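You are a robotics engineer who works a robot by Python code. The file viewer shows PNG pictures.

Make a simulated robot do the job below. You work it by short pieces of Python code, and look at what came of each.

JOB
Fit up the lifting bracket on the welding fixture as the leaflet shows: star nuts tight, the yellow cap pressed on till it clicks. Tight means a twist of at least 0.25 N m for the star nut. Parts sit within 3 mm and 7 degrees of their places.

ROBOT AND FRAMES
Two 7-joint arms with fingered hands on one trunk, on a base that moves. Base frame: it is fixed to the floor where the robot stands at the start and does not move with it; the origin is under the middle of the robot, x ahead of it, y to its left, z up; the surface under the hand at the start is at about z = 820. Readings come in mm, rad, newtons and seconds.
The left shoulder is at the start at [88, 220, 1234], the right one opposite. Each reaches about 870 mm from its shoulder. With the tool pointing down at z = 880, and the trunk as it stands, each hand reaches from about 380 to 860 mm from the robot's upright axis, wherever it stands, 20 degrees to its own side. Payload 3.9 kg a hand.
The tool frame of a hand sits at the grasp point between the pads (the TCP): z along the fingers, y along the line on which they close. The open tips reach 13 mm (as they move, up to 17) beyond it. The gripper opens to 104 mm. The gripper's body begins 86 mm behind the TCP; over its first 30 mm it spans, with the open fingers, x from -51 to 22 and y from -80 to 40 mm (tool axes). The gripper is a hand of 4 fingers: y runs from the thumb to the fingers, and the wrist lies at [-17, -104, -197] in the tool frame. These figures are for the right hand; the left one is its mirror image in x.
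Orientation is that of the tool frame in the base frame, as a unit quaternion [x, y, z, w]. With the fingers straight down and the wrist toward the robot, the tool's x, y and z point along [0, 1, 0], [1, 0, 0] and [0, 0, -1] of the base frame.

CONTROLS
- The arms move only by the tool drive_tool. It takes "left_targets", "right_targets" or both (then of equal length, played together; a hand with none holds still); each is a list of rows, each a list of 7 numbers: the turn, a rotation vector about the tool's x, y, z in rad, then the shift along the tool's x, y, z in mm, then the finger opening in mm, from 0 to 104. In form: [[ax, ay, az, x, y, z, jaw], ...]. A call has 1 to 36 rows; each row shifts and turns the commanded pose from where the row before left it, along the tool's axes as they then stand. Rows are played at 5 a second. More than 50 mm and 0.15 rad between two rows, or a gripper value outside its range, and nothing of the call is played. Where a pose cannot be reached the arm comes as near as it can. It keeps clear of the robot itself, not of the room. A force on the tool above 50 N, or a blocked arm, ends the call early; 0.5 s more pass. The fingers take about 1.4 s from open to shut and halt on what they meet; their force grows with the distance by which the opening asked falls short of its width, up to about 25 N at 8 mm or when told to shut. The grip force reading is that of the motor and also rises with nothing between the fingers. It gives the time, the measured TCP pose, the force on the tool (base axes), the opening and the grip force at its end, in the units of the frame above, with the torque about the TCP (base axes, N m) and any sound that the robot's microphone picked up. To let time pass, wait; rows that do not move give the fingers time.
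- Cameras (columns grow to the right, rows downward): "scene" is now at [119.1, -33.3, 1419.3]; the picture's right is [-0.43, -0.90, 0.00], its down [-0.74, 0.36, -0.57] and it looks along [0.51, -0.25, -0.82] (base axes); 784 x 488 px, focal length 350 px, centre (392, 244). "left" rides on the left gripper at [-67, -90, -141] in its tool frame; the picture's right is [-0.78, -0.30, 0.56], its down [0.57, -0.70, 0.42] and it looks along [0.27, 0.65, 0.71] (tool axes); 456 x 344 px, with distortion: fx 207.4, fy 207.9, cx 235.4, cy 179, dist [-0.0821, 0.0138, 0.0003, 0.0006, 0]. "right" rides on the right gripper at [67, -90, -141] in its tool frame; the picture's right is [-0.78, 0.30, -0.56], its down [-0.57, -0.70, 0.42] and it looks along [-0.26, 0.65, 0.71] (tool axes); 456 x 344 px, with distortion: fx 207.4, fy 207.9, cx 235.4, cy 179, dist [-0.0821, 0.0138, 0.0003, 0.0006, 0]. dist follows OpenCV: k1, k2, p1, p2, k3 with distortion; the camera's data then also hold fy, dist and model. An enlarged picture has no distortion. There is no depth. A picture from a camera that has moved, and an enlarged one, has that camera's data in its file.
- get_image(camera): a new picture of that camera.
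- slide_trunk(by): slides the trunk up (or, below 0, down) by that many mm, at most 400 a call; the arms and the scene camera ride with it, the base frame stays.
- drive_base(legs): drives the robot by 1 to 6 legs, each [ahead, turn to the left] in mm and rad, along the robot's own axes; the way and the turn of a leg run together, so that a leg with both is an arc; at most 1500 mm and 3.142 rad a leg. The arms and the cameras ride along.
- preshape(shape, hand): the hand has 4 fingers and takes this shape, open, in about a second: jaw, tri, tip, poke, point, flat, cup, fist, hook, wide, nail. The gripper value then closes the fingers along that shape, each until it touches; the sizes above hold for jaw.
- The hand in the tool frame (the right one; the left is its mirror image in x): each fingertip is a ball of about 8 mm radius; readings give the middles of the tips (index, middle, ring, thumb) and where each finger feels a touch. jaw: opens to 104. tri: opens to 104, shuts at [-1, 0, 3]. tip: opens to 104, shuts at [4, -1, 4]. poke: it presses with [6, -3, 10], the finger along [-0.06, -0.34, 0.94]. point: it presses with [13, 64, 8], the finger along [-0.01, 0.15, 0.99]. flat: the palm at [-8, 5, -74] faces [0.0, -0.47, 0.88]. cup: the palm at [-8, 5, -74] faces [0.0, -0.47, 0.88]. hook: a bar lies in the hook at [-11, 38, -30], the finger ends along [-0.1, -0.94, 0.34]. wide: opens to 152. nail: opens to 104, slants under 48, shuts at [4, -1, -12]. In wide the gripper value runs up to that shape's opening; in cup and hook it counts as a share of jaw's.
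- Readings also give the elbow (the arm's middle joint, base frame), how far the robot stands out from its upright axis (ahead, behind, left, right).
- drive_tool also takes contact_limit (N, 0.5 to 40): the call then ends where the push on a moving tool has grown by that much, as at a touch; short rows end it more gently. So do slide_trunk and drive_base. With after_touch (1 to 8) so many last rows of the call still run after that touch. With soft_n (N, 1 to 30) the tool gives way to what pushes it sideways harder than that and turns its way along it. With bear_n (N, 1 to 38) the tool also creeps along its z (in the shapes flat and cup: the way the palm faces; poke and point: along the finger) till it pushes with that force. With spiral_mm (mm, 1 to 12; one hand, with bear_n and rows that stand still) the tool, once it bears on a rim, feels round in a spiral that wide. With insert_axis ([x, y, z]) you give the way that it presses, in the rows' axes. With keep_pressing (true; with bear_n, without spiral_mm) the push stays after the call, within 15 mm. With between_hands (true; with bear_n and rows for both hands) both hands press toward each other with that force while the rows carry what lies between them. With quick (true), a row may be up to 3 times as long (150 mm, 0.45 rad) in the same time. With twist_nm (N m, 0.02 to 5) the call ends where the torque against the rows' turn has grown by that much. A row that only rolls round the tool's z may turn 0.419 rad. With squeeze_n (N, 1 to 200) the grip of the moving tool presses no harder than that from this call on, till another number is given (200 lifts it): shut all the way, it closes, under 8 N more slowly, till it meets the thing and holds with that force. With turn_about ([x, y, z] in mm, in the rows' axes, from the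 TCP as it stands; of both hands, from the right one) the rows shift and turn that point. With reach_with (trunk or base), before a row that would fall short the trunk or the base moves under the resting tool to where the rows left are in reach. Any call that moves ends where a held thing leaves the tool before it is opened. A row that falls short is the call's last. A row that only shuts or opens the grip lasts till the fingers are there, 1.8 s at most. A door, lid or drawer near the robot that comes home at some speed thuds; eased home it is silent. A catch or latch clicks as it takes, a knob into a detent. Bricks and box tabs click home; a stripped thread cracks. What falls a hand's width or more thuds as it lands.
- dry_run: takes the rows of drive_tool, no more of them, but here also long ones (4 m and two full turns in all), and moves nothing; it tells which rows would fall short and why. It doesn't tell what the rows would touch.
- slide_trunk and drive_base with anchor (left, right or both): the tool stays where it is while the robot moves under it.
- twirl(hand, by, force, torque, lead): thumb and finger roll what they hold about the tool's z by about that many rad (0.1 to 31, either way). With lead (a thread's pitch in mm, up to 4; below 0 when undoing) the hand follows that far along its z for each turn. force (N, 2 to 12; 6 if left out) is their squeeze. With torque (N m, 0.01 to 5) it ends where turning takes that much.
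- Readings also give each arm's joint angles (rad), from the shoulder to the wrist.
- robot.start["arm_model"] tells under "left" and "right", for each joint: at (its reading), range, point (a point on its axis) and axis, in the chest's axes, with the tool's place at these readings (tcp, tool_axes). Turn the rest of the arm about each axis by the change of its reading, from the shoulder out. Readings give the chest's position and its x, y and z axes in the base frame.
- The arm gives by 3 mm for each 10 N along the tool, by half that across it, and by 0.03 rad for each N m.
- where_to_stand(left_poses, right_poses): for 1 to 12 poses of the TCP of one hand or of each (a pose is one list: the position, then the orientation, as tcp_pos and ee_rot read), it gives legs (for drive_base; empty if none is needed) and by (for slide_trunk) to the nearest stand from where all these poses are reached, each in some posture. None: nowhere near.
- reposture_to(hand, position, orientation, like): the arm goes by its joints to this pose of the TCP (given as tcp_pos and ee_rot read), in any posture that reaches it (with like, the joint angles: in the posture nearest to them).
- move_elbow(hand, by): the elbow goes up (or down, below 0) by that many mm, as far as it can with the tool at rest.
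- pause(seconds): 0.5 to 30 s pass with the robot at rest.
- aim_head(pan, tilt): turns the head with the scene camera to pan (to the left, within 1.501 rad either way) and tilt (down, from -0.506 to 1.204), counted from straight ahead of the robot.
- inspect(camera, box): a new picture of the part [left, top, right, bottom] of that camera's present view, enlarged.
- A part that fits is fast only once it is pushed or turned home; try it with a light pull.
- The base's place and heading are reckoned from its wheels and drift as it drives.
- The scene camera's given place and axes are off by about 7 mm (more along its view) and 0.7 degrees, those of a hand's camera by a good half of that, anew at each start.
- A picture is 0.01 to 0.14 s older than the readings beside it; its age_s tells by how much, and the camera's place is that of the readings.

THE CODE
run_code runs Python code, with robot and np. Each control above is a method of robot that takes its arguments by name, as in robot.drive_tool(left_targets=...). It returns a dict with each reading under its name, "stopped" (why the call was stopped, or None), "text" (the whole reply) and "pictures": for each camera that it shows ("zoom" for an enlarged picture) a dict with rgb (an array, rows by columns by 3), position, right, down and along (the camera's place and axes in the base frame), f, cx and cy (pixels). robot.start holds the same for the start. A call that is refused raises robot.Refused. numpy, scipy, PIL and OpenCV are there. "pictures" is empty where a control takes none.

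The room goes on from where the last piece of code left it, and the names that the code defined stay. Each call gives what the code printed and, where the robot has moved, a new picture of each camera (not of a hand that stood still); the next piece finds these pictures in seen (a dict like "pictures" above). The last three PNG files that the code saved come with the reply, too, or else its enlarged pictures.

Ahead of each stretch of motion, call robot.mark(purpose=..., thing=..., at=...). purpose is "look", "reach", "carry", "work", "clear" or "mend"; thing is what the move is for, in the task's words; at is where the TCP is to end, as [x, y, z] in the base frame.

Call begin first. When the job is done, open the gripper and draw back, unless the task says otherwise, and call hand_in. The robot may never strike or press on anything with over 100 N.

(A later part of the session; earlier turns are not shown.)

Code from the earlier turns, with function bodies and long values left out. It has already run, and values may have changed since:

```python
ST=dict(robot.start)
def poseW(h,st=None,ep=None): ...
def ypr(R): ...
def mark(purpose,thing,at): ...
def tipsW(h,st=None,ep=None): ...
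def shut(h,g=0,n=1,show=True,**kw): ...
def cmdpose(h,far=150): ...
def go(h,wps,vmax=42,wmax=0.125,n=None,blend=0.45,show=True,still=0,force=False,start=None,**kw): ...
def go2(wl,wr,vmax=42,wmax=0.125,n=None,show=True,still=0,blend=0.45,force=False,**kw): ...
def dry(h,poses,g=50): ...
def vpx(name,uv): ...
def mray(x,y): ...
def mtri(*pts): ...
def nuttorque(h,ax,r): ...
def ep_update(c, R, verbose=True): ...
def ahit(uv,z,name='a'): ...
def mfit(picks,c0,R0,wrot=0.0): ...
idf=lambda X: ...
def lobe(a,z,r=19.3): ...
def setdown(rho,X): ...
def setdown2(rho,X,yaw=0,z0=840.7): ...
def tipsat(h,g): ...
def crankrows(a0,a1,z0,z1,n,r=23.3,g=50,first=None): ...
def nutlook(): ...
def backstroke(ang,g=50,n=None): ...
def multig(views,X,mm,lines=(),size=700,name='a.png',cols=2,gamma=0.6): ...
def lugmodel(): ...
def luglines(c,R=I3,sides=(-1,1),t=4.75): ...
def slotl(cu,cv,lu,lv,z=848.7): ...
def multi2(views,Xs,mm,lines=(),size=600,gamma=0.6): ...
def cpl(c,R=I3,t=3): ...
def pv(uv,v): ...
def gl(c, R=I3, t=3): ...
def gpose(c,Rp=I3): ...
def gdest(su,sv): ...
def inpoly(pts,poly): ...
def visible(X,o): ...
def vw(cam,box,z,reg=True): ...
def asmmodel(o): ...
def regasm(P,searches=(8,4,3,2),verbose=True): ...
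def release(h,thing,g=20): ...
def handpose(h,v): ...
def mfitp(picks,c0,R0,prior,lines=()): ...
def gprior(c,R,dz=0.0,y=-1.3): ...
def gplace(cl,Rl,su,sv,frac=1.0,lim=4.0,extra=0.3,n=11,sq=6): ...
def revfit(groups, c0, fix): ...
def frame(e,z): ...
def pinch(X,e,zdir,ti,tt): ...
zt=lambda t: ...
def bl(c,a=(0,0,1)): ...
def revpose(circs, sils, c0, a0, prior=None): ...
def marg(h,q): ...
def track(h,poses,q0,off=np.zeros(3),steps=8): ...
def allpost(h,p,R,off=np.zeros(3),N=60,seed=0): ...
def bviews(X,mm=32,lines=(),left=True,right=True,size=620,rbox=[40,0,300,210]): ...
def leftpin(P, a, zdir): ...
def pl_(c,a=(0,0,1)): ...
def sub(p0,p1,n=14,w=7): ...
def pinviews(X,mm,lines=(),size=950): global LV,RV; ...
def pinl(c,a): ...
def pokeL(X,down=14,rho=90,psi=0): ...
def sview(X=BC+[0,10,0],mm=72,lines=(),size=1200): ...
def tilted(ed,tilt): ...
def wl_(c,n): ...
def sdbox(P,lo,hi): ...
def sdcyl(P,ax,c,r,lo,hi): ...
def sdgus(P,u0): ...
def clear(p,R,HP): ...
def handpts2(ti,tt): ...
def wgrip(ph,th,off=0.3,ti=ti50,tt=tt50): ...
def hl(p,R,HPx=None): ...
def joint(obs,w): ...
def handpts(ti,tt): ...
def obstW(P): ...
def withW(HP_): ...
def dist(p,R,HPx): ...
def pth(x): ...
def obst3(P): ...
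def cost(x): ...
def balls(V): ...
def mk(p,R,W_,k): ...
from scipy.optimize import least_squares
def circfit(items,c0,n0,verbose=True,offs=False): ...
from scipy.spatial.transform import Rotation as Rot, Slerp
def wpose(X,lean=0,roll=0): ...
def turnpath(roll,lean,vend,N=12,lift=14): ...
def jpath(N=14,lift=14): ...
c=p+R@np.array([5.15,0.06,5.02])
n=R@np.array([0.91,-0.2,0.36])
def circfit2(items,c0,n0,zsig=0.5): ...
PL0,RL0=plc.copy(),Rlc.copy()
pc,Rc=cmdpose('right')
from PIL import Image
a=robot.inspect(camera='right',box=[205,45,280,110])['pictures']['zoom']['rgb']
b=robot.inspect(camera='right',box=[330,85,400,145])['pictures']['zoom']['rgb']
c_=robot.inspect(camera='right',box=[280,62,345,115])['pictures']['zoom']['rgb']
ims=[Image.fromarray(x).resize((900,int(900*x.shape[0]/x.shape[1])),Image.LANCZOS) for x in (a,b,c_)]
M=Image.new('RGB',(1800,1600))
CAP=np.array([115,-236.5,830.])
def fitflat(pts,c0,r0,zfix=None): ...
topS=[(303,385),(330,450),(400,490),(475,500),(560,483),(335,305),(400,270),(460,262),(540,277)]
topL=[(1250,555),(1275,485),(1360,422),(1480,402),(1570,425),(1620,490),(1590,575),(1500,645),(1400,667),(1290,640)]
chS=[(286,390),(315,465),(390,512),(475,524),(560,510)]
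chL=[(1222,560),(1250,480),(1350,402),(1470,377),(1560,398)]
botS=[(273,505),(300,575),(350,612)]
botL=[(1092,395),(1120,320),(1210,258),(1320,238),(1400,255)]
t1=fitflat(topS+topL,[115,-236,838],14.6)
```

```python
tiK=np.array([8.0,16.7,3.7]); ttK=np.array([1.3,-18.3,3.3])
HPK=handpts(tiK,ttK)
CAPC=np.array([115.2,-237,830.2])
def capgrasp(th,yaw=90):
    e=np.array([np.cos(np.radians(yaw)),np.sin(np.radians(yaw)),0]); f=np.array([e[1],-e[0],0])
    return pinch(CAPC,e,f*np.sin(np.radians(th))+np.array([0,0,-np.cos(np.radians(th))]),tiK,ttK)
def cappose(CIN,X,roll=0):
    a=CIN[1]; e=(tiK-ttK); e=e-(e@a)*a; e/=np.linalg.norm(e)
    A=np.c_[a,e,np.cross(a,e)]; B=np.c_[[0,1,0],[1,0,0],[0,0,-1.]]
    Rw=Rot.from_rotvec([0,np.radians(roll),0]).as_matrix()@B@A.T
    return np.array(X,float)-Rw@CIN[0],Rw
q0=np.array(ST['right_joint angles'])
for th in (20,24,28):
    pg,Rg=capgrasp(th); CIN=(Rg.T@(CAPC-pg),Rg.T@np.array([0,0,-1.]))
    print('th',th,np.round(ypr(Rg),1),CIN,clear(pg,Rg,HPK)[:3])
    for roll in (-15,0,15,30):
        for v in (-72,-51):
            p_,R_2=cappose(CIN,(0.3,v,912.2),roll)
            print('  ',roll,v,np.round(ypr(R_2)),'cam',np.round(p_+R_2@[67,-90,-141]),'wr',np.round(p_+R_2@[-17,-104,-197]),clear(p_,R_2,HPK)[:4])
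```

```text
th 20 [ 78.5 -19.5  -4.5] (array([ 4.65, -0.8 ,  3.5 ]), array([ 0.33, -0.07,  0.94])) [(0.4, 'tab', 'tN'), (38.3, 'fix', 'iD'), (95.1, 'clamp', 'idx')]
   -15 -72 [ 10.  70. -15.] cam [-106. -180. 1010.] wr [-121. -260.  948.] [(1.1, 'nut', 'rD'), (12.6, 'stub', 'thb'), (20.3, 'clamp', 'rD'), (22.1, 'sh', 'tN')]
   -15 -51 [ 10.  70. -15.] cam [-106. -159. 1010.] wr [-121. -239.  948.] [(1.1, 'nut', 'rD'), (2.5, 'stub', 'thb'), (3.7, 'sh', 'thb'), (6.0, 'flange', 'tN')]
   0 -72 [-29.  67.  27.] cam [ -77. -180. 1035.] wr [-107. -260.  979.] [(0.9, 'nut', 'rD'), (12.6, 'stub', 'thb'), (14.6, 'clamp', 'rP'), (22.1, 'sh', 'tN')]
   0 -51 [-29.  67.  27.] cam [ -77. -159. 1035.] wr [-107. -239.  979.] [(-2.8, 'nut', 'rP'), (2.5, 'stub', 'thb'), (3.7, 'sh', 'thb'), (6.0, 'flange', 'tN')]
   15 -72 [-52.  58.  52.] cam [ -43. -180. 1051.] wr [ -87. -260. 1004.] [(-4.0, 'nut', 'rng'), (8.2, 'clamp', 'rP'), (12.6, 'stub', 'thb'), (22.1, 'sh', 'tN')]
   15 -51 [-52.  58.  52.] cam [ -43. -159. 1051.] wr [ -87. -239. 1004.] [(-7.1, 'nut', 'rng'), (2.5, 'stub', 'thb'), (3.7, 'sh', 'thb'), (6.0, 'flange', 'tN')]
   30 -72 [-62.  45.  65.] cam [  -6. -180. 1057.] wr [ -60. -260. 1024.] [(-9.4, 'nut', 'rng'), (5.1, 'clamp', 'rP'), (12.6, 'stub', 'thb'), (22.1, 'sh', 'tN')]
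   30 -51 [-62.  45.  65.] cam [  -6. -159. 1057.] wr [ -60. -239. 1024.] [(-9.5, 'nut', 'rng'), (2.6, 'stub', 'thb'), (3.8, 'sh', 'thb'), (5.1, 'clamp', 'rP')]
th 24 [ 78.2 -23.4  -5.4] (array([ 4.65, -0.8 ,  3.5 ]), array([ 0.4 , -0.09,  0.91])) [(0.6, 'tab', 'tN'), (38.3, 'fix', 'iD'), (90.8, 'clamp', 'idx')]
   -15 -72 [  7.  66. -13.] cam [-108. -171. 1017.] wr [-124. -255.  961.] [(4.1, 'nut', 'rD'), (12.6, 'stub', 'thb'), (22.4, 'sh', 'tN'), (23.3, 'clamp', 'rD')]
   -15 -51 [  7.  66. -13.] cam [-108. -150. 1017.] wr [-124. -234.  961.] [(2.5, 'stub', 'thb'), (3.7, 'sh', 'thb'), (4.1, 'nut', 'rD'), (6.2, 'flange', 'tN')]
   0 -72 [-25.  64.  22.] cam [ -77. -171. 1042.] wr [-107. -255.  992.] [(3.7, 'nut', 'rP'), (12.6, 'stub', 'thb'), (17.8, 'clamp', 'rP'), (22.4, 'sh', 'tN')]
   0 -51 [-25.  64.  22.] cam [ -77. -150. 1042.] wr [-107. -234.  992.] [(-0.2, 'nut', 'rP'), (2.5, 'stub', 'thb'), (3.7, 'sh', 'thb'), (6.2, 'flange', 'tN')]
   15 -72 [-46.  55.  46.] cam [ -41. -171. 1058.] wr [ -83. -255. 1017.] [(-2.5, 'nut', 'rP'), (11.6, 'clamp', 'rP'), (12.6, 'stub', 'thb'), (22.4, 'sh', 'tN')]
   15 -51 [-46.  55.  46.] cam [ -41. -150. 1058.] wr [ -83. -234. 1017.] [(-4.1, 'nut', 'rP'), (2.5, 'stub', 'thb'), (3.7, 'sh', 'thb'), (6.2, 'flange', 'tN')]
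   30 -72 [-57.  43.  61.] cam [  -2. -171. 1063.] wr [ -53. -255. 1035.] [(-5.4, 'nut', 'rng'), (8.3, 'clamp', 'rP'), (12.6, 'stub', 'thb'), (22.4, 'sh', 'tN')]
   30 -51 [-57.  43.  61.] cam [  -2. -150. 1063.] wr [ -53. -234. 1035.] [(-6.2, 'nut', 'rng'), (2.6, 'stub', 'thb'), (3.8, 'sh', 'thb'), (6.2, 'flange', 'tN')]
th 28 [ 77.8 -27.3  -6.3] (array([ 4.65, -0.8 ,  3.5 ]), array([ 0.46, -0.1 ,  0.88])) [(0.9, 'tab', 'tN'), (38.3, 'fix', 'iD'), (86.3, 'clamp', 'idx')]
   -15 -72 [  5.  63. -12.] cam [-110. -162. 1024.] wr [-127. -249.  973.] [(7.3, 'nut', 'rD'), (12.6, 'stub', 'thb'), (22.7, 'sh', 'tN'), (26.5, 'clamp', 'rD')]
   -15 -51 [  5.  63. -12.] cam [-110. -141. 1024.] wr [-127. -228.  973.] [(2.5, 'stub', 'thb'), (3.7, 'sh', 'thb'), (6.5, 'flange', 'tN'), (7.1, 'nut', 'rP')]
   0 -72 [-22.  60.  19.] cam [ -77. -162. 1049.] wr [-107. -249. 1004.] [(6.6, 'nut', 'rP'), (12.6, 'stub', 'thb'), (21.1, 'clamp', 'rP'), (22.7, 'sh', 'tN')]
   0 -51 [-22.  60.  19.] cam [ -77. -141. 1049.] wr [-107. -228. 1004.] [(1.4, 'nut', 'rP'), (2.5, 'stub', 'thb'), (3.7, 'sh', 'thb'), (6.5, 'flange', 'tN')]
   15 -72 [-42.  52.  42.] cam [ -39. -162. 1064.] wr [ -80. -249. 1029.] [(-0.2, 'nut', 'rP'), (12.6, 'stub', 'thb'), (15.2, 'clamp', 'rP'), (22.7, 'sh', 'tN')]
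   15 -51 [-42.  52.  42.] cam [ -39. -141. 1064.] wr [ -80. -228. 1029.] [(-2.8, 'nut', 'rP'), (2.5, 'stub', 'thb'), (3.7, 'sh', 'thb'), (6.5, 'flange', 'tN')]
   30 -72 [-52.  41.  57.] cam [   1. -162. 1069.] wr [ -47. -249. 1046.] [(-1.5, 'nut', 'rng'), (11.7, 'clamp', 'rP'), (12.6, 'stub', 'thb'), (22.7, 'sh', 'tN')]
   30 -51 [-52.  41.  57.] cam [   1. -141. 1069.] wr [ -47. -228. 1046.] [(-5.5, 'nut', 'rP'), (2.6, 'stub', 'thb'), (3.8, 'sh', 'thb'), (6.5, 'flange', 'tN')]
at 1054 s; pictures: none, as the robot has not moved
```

```python
TH=33; pg,Rg=capgrasp(TH); CIN=(Rg.T@(CAPC-pg),Rg.T@np.array([0,0,-1.]))
for roll in (-15,-8,0):
    for v in (-72,-51,-47):
        p_,R_2=cappose(CIN,(0.3,v,912.2),roll)
        print('  ',roll,v,np.round(ypr(R_2)),'cam',np.round(p_+R_2@[67,-90,-141]),'wr',np.round(p_+R_2@[-17,-104,-197]),clear(p_,R_2,HPK)[:4])
pc,Rc=cmdpose('right')
sl=Slerp([0,1],Rot.from_matrix([Rc,Rg]))
pts=[pc+(pg+[0,0,30]-pc)*np.array([s,s,s**2.5])+np.array([0,0,12*np.sin(np.pi*s)]) for s in np.linspace(0,1,9)[1:]]
AP=[(x,sl(s).as_matrix()) for x,s in zip(pts,np.linspace(0,1,9)[1:])]
pe,Re=cappose(CIN,(0.3,-72,912.2),-8)
s2=Slerp([0,1],Rot.from_matrix([Rg,Re]))
CP=[(pg+[0,0,30],Rg)]+[(pg+[0,0,30]+(pe-pg-[0,0,30])*np.array([s,s,1-(1-s)**2])+np.array([0,0,20*np.sin(np.pi*s)]),s2(min(1,s*1.1)).as_matrix()) for s in np.linspace(0,1,9)[1:]]
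allp=[(pc,Rc)]+AP+[(pg,Rg)]+CP
tr=track('right',allp,q0)
for (p_,R_2),t_ in zip(allp[1:],tr): print(np.round(p_),np.round(ypr(R_2)),'cam',np.round(p_+R_2@[67,-90,-141]),clear(p_,R_2,HPK)[:1],t_[0],t_[1])
print(np.degrees(Rot.from_matrix(Rg@Rc.T).magnitude()),np.degrees(Rot.from_matrix(Rg@Re.T).magnitude()))
print(dry('right',allp[1:],g=44))
```

```text
-15 -72 [  3.  58. -12.] cam [-112. -150. 1031.] wr [-131. -240.  988.] [(11.5, 'nut', 'rD'), (12.6, 'stub', 'thb'), (22.9, 'sh', 'thb'), (27.8, 'flange', 'tN')]
   -15 -51 [  3.  58. -12.] cam [-112. -129. 1031.] wr [-131. -219.  988.] [(2.5, 'stub', 'thb'), (3.7, 'sh', 'thb'), (6.8, 'flange', 'tN'), (11.2, 'nut', 'rP')]
   -15 -47 [  3.  58. -12.] cam [-112. -125. 1031.] wr [-131. -215.  988.] [(1.0, 'sh', 'thb'), (2.5, 'stub', 'thb'), (2.8, 'flange', 'tN'), (11.3, 'lug', 'tN')]
   -8 -72 [-8. 57.  1.] cam [ -96. -150. 1044.] wr [-121. -240. 1003.] [(11.6, 'nut', 'rD'), (12.6, 'stub', 'thb'), (22.9, 'sh', 'thb'), (27.8, 'flange', 'tN')]
   -8 -51 [-8. 57.  1.] cam [ -96. -129. 1044.] wr [-121. -219. 1003.] [(2.5, 'stub', 'thb'), (3.7, 'sh', 'thb'), (6.8, 'flange', 'tN'), (8.6, 'nut', 'rP')]
   -8 -47 [-8. 57.  1.] cam [ -96. -125. 1044.] wr [-121. -215. 1003.] [(1.0, 'sh', 'thb'), (2.5, 'stub', 'thb'), (2.8, 'flange', 'tN'), (9.1, 'nut', 'rP')]
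   0 -72 [-19.  56.  16.] cam [ -77. -150. 1056.] wr [-107. -240. 1019.] [(10.1, 'nut', 'rP'), (12.6, 'stub', 'thb'), (22.9, 'sh', 'thb'), (25.5, 'clamp', 'rP')]
   0 -51 [-19.  56.  16.] cam [ -77. -129. 1056.] wr [-107. -219. 1019.] [(2.5, 'stub', 'thb'), (3.7, 'sh', 'thb'), (5.4, 'nut', 'rP'), (6.8, 'flange', 'tN')]
   0 -47 [-19.  56.  16.] cam [ -77. -125. 1056.] wr [-107. -215. 1019.] [(1.0, 'sh', 'thb'), (2.5, 'stub', 'thb'), (2.8, 'flange', 'tN'), (5.9, 'nut', 'rP')]
[ 19. -97. 941.] [-3. 10. 11.] cam [ -40.  -54. 1106.] [(38.0, 'stub', 'thb')] [ 1.71  0.7  -1.87  1.78  1.16 -0.81  1.72] True
[  33. -117.  943.] [9. 6. 5.] cam [ -52.  -79. 1097.] [(50.9, 'nut', 'tN')] [ 1.71  0.75 -1.92  1.79  1.03 -0.71  1.57] True
[  47. -137.  942.] [20.  1. -0.] cam [ -60. -109. 1083.] [(55.8, 'nut', 'tN')] [ 1.7   0.8  -1.97  1.79  0.89 -0.6   1.43] True
[  61. -157.  936.] [32. -5. -4.] cam [ -65. -144. 1064.] [(68.8, 'nut', 'thb')] [ 1.67  0.84 -2.01  1.77  0.72 -0.47  1.3 ] True
[  75. -177.  926.] [ 43. -11.  -7.] cam [ -65. -183. 1039.] [(73.1, 'fix', 'iN')] [ 1.61  0.88 -2.02  1.71  0.54 -0.33  1.19] True
[  89. -197.  911.] [ 54. -18.  -9.] cam [ -59. -226. 1009.] [(59.1, 'fix', 'iN')] [ 1.51  0.9  -1.98  1.61  0.35 -0.18  1.06] True
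[ 103. -217.  890.] [ 65. -25.  -9.] cam [ -47. -270.  975.] [(48.6, 'fix', 'idx')] [ 1.37  0.91 -1.9   1.48  0.19 -0.    0.9 ] True
[ 117. -237.  866.] [ 77. -32.  -8.] cam [ -28. -315.  938.] [(31.2, 'tab', 'tN')] [ 1.24  0.88 -1.8   1.31  0.09  0.19  0.68] True
[ 117. -237.  836.] [ 77. -32.  -8.] cam [ -28. -315.  908.] [(1.2, 'tab', 'tN')] [ 1.16  0.82 -1.75  1.24  0.09  0.2   0.63] True
[ 117. -237.  866.] [ 77. -32.  -8.] cam [ -28. -315.  938.] [(31.2, 'tab', 'tN')] [ 1.24  0.88 -1.8   1.31  0.09  0.19  0.68] True
[ 103. -217.  884.] [ 65. -21. -15.] cam [ -42. -286.  966.] [(44.5, 'fix', 'iN')] [ 1.26  0.91 -1.79  1.41  0.2   0.15  0.86] True
[  88. -197.  899.] [ 55.  -8. -19.] cam [ -54. -259.  992.] [(52.3, 'fix', 'iN')] [ 1.25  0.94 -1.75  1.5   0.31  0.09  1.  ] True
[  73. -177.  911.] [ 46.   5. -22.] cam [ -63. -235. 1014.] [(54.9, 'fix', 'tN')] [ 1.19  0.96 -1.65  1.59  0.41  0.01  1.13] True
[  59. -157.  919.] [ 38.  18. -22.] cam [ -69. -214. 1032.] [(52.5, 'clamp', 'tN')] [ 1.07  0.96 -1.5   1.67  0.47 -0.09  1.25] True
[  44. -137.  922.] [ 28.  31. -20.] cam [ -75. -196. 1044.] [(34.6, 'nut', 'tN')] [ 0.89  0.93 -1.31  1.73  0.47 -0.2   1.39] True
[  30. -117.  922.] [ 16.  44. -15.] cam [ -80. -181. 1050.] [(28.1, 'nut', 'thb')] [ 0.71  0.84 -1.14  1.78  0.41 -0.32  1.55] True
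[ 15. -97. 917.] [-1. 55. -3.] cam [ -84. -168. 1050.] [(27.0, 'nut', 'thb')] [ 0.53  0.72 -1.    1.81  0.32 -0.42  1.71] True
[  0. -78. 910.] [-8. 57.  1.] cam [ -96. -150. 1044.] [(11.6, 'nut', 'rD')] [ 0.46  0.63 -0.96  1.82  0.24 -0.47  1.77] True
107.36521709813435 115.4938015462183
every row is in reach
at 1054 s; pictures: scene
```

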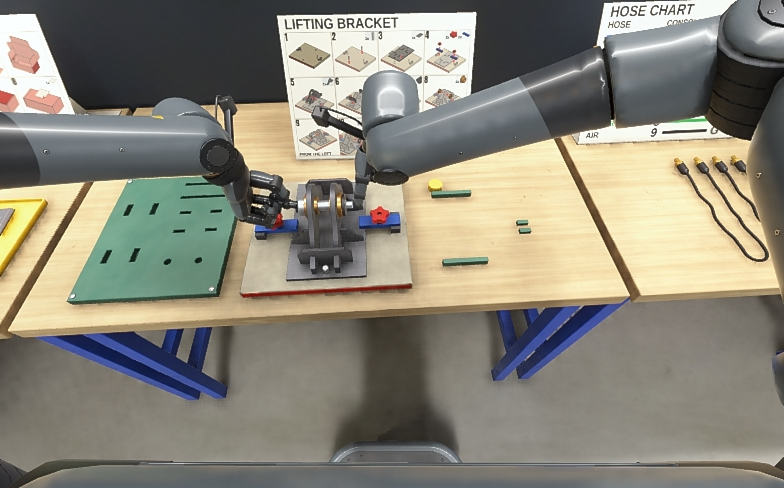

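```python
mark('reach','yellow cap',pg+[0,0,22])
wps=[w+(44,) for w in AP[:-1]]+[(pg+[0,0,32],Rg,44),(pg+[0,0,20],Rg,44)]
r=go('right',wps,vmax=40,wmax=0.13)
def capl(c,a):
    # c: middle of the cap, a: closed->open
    a=np.array(a,float); out=[]
    e1=np.cross(a,[0.3,0.5,0.8]); e1/=np.linalg.norm(e1); e2=np.cross(a,e1); th=np.linspace(0,2*np.pi,73)
    for r_,h_ in ((14.6,-9),(16,-7.7),(16,8.5)):
        out.append(c+h_*a+r_*(np.cos(th)[:,None]*e1+np.sin(th)[:,None]*e2))
    return out
print(type(wl_(c,n)),np.shape(wl_(c,n)[0]))
VC=pinviews(np.array([115,-237,842.]),50,capl(np.array([115.2,-237,829.3]),[0,0,-1]),size=900)
```

```text
t 1058.3 stopped: None
right W [ 118.4  -236.66  857.2 ] yaw/tilt [ 77.15 -32.2   -7.43] F [0.07 0.67 0.8 ] T [-0.03 -0.01  0.01] gap 45.3 grip 0.0
   tips [[9.7, 29.7, 3.4], [-10.3, -4.1, -45.9], [-30.1, -7.6, -54.4], [0.2, -30.8, 2.6]] q [1.223, 0.857, -1.794, 1.29, 0.099, 0.19, 0.661]
   >> left_touch: [[-5.4, -4.3, 7.6], -, -, -]
   >> right joints allow a turn about the tool's z of: [1.92, -4.887]
   >> stops so far: 1, the hardest at 76 N
<class 'list'> (61, 3)
n 390 inl 0.94 c [  1.35   0.13 847.02] ypr [ 0.23 -0.16  0.24]
n 242 inl 0.86 c [  1.34  -0.25 846.41] ypr [ 0.32 -0.7   0.16]
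n 104 inl 1.00 c [  1.4   -0.35 848.67] ypr [-0.   -0.03  0.02]
at 1058 s; pictures: scene, right, a.png
```

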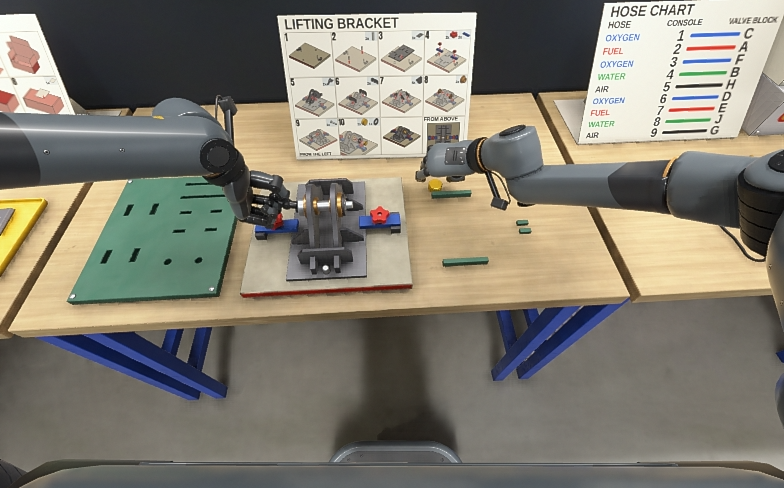

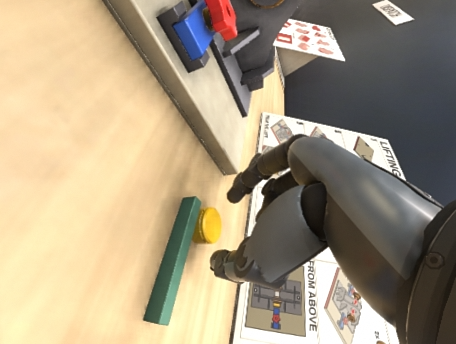

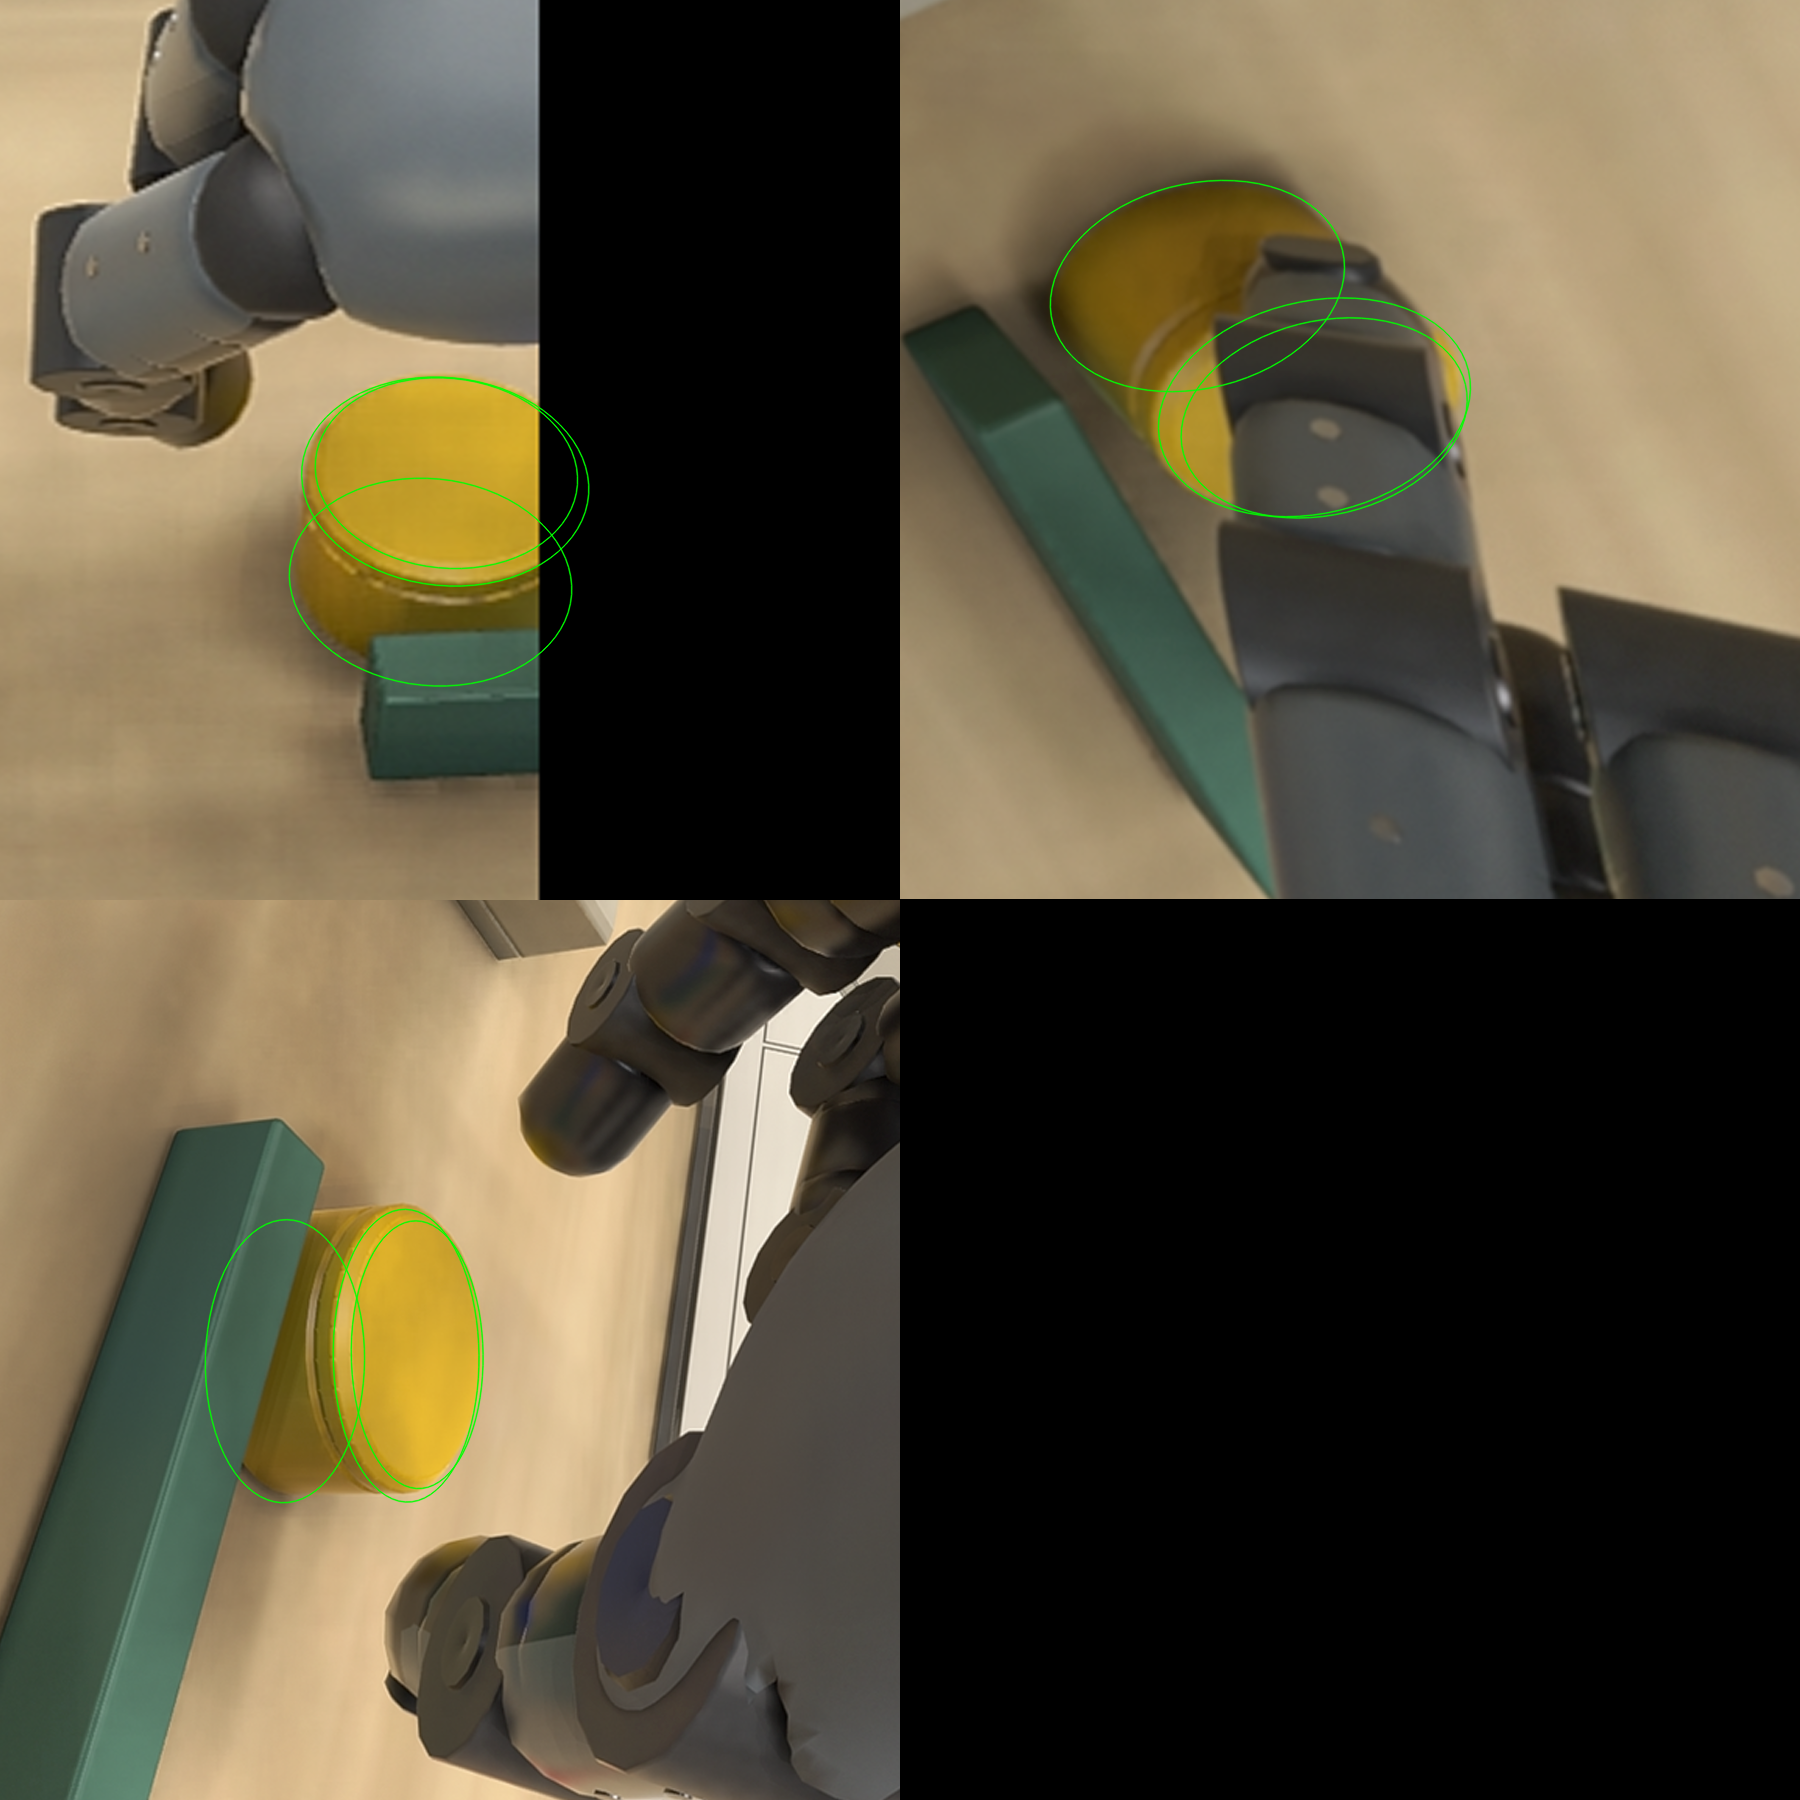

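```python
print(mtri((193,392),(582,1113)))
print(tipsW('right'))
pc,Rc=cmdpose('right'); print(pc,pg, pc+Rc@np.array([9.7,29.7,3.4]))
o,d=mray(455,1605); X=tipsW('right')[3]; print(X-(o+d*((X-o)@d)))
```

```text
(array([ 114.33, -207.39,  853.64]), array([0.09, 0.09]))
[[ 116.81 -205.64  852.43]
 [ 101.31 -243.01  900.76]
 [ 112.48 -250.25  918.05]
 [ 114.93 -266.85  851.54]]
[ 117.78 -237.4   856.04] [ 117.25 -237.13  835.7 ] [ 116.15 -206.37  851.27]
[ 1.62 -1.69  1.92]
at 1058 s; pictures: scene
```

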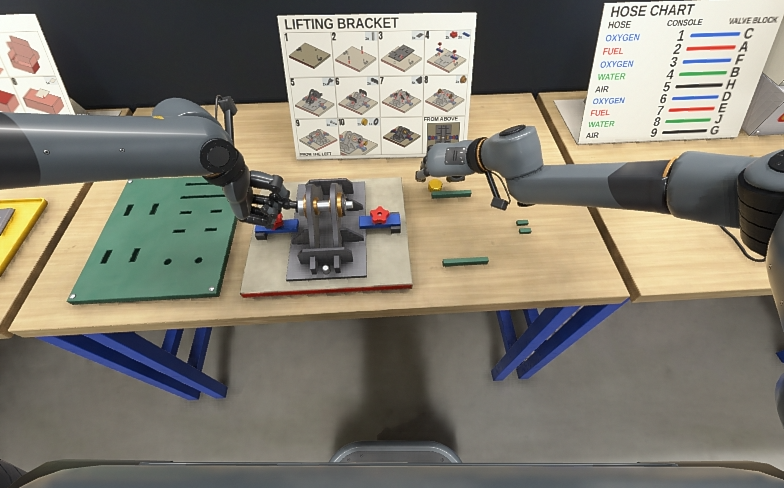

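```python
pg2=pg+np.array([1.0,0,-0.9])
mark('reach','yellow cap',pg2)
r=go('right',[(pg2,Rg,38)],vmax=5.5,contact_limit=5,show=False); print(r['stopped'],poseW('right')[0],ST['right_force'])
if not r['stopped']:
    r=shut('right',0,n=1,squeeze_n=14)
    VC=pinviews(np.array([115,-237,835.]),40,capl(np.array([115.2,-237,829.3]),[0,0,-1]),size=900)
```

```text
None [ 116.37 -237.22  836.  ] [-0.4, -0.8, 2.6]
t 1060.9 stopped: None
right W [ 116.47 -236.65  835.9 ] yaw/tilt [ 77.08 -32.19  -7.57] F [0.03 0.76 2.3 ] T [ 0.06  0.02 -0.01] gap 28.2 grip 14.0
   tips [[8.9, 21.4, 4.1], [-10.3, -4.1, -45.9], [-30.1, -7.6, -54.4], [0.0, -23.3, 3.0]] q [1.164, 0.82, -1.758, 1.239, 0.099, 0.194, 0.62]
   >> left_mean force: [0.52, 1.08, 0.06]
   >> left_touch: [[-5.6, -2.9, 8.7], -, -, -]
   >> right_mean force: [0.0, -0.06, 2.74]
   >> right_touch: [[9.9, 17.7, 7.9], -, -, [0.8, -18.6, 5.1]]
   >> right joints allow a turn about the tool's z of: [1.571, -4.712]
   >> stops so far: 1, the hardest at 76 N
n 389 inl 0.94 c [  1.53   0.1  846.94] ypr [ 0.23 -0.14  0.26]
n 242 inl 0.84 c [  1.59  -0.43 846.18] ypr [ 0.42 -0.58  0.07]
n 102 inl 1.00 c [  0.97  -0.46 847.76] ypr [ 0.01 -0.05  0.05]
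at 1061 s; pictures: scene, right, a.png
```

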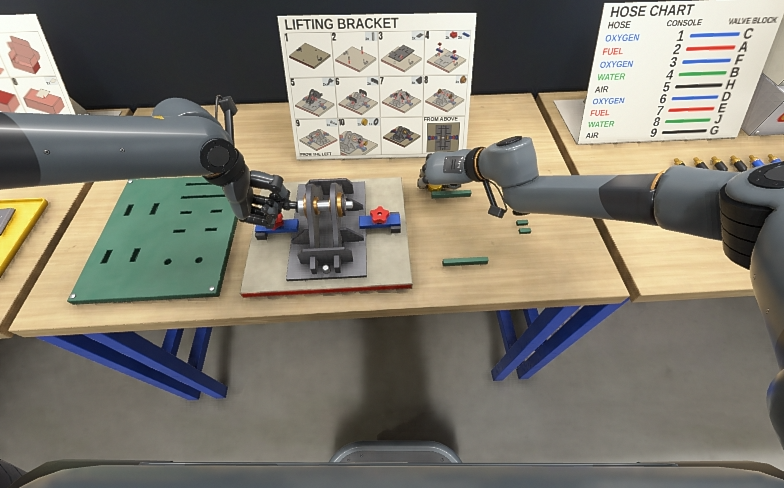

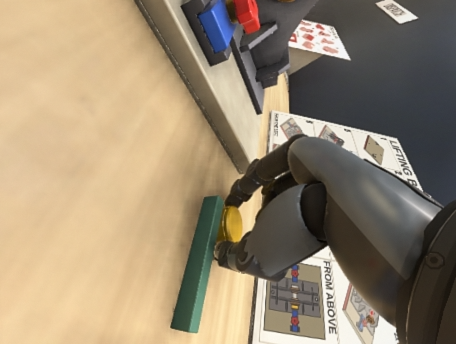

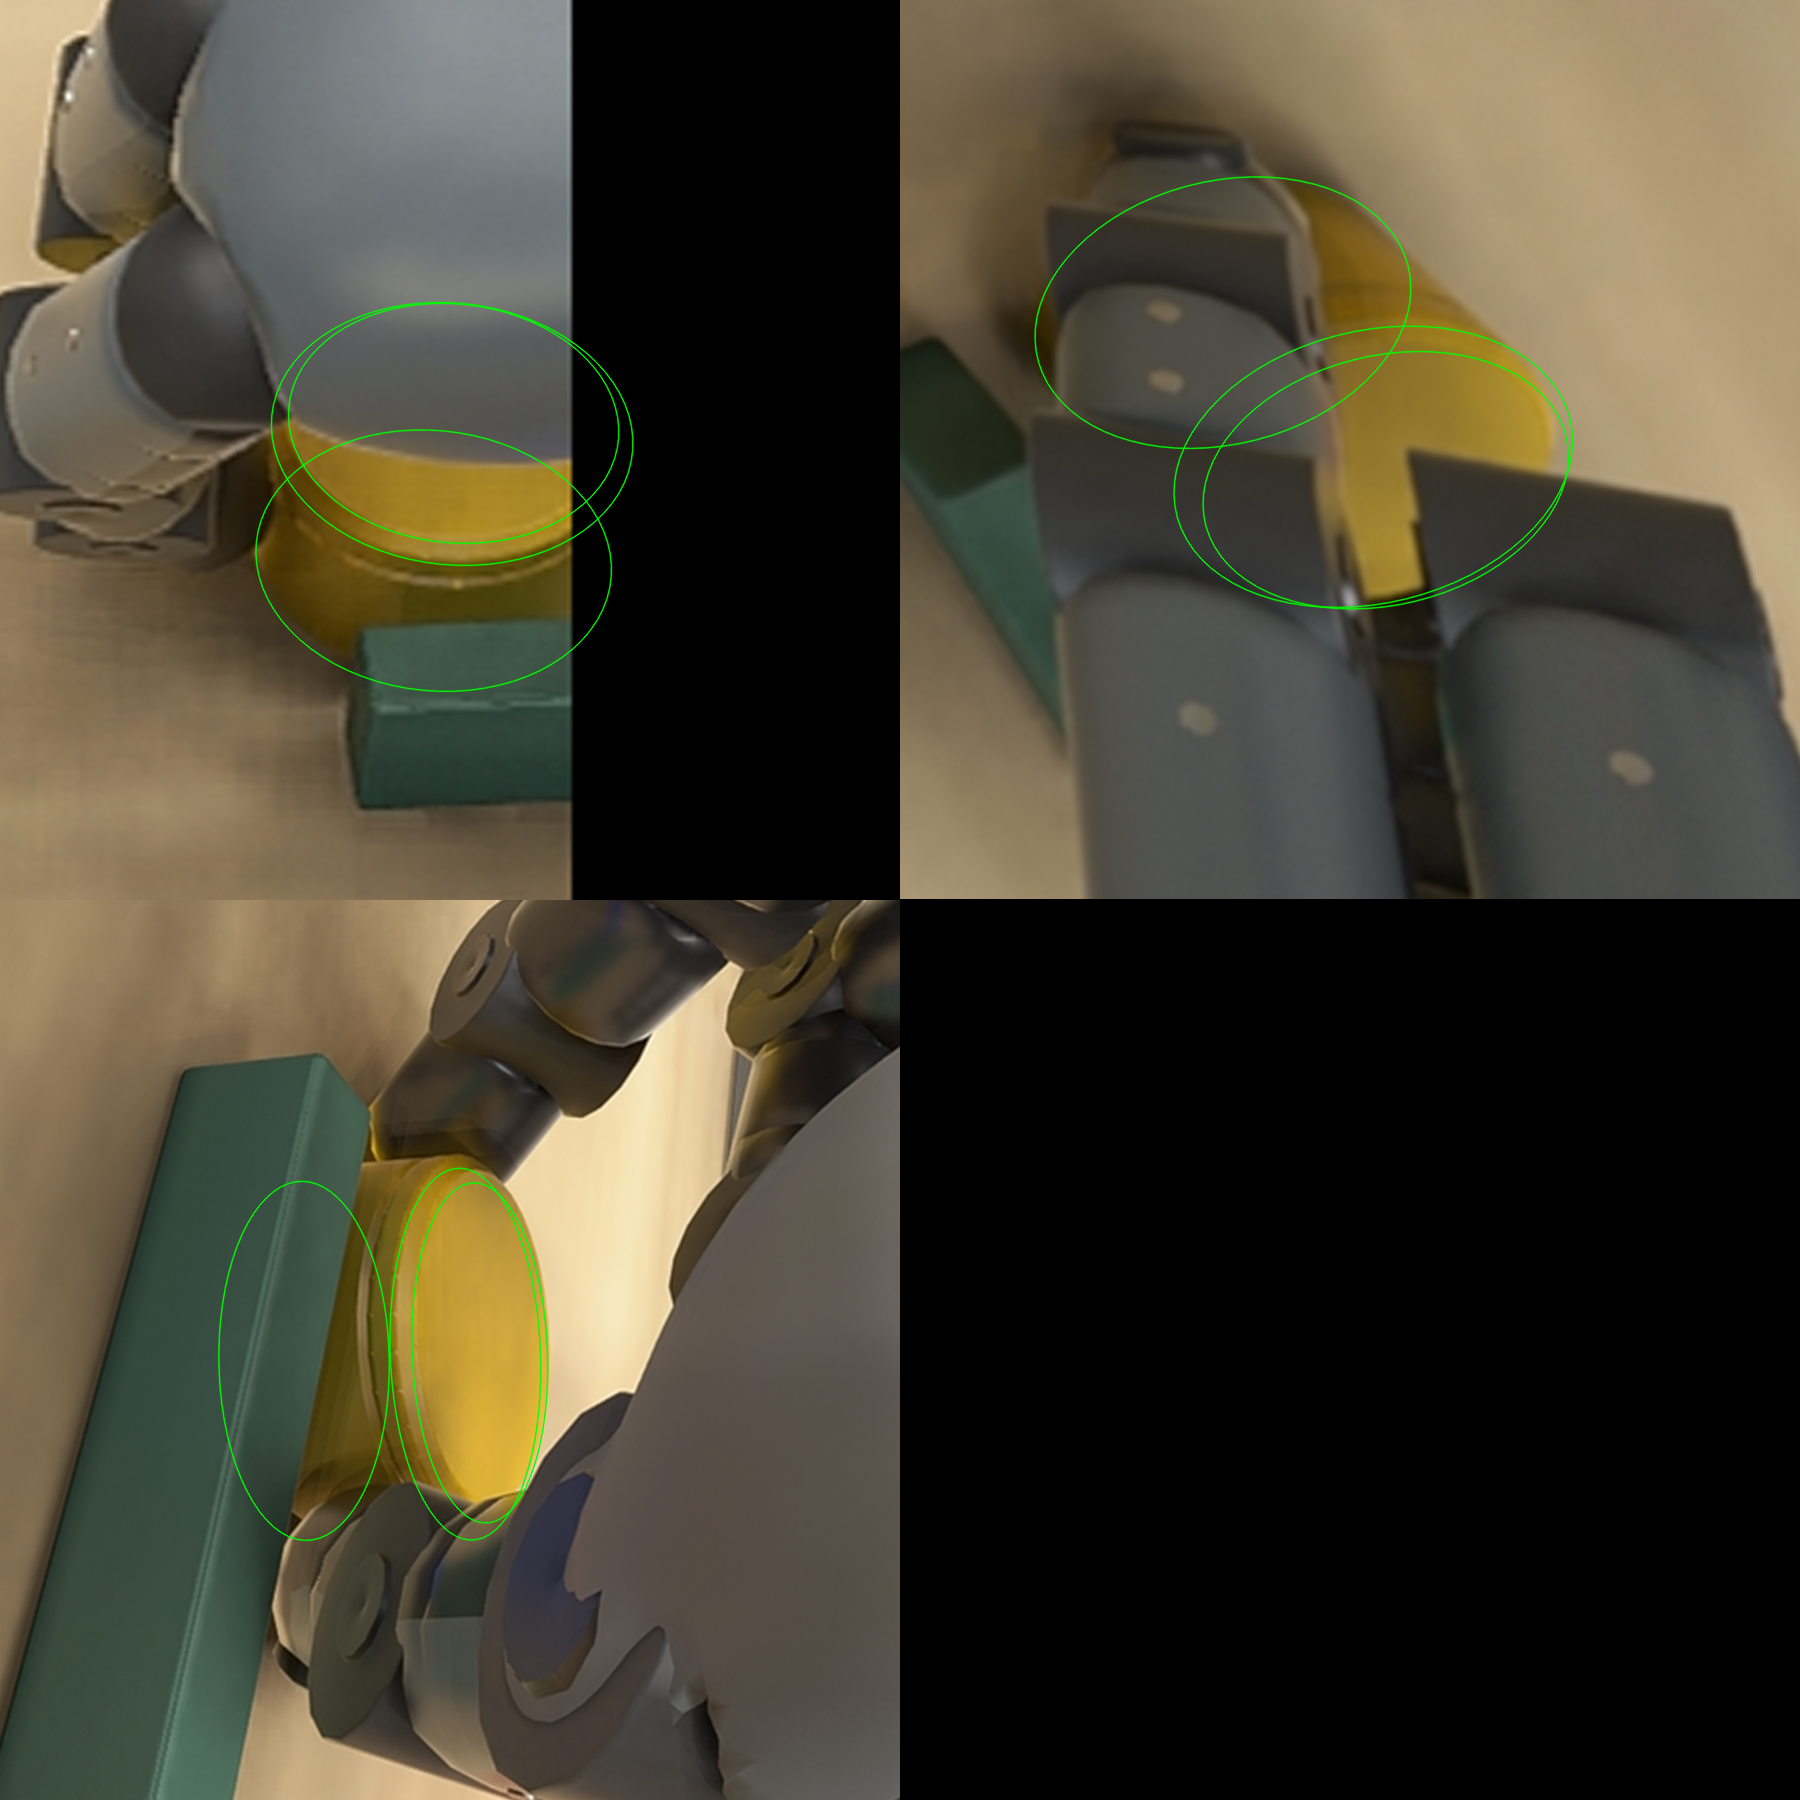

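```python
p,R=poseW('right'); pc,Rc=cmdpose('right'); print(p,pc)
pt=p-np.array([0.8,-0.3,-0.3])
CIN=(R.T@(np.array([115.0,-236.3,829.3])-pt),R.T@np.array([0,0,-1.])); print(CIN)
ROLL=-8
pe,Re=cappose(CIN,(0.5,-72.5,911.2),ROLL)
s2=Slerp([0,1],Rot.from_matrix([Rc,Re])); pa=pc+[1,0,26]
CP=[(pc+[0.5,0,12],Rc),(pa,Rc)]+[(pa+(pe-pa)*np.array([1-(1-s)**1.3,s,1-(1-s)**2.2])+np.array([0,0,16*np.sin(np.pi*s)]),s2(min(1,s*1.1)).as_matrix()) for s in np.linspace(0,1,9)[1:]]
HPK=handpts([8.9,21.4,4.1],[0,-23.3,3.0])
for p_,R_2 in CP: print(np.round(p_),clear(p_,R_2,HPK)[:2])
mark('carry','yellow cap',pe)
r=go('right',[w+(0,) for w in CP],vmax=30,wmax=0.12)
p,R=poseW('right'); c=p+R@CIN[0]; a=R@CIN[1]; print(c,a)
V=pinviews(np.array([0,-62,912.]),42,capl(c,a),size=900)
```

```text
[ 116.47 -236.65  835.9 ] [ 117.66 -236.81  834.94]
(array([ 4.24, -0.82,  5.42]), array([ 0.53, -0.11,  0.84]))
[ 118. -237.  847.] [(12.9, 'tab', 'tN'), (34.3, 'fix', 'iD')]
[ 119. -237.  861.] [(26.9, 'tab', 'tN'), (39.1, 'fix', 'iD')]
[ 100. -217.  880.] [(38.6, 'fix', 'iN'), (41.7, 'tab', 'tN')]
[  82. -197.  896.] [(49.0, 'fix', 'iN'), (55.0, 'tab', 'tN')]
[  65. -178.  908.] [(52.0, 'fix', 'tN'), (61.6, 'clamp', 'thb')]
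[  49. -158.  916.] [(42.9, 'clamp', 'tN'), (47.7, 'nut', 'thb')]
[  34. -138.  920.] [(26.2, 'nut', 'tN'), (40.4, 'clamp', 'tN')]
[  20. -119.  919.] [(24.5, 'nut', 'thb'), (43.7, 'clamp', 'thb')]
[  8. -99. 916.] [(25.0, 'nut', 'thb'), (33.3, 'stub', 'tN')]
[  1. -79. 911.] [(12.1, 'nut', 'rD'), (17.1, 'stub', 'idx')]
t 1065.4 stopped: None
right W [ -0.98 -80.14 910.4 ] yaw/tilt [-7.4  57.32  1.27] F [ 0.22 -0.02  0.5 ] T [0.03 0.   0.05] gap 26.2 grip 6.1
   tips [[9.4, 19.8, 3.7], [-10.9, -2.5, -57.1], [-30.6, -5.0, -63.7], [-0.3, -22.0, 2.4]] q [0.456, 0.644, -0.967, 1.82, 0.239, -0.468, 1.77]
   >> left_touch: [[-7.8, -9.3, 7.1], -, -, -]
   >> right_touch: [[6.6, 13.7, 3.6], -, -, [-0.4, -15.5, 1.5]]
   >> right joints allow a turn about the tool's z of: [2.443, -6.283]
   >> stops so far: 1, the hardest at 76 N
[ -1.04 -73.23 911.05] [-0.  1. -0.]
n 348 inl 0.89 c [  1.04  -0.09 847.44] ypr [ 0.18 -0.11  0.09]
n 199 inl 0.96 c [  1.89  -0.27 846.6 ] ypr [ 0.22 -0.04 -0.08]
n 132 inl 0.92 c [  0.27  -0.77 848.32] ypr [-0.01 -0.52 -0.28]
at 1065 s; pictures: scene, right, a.png
```

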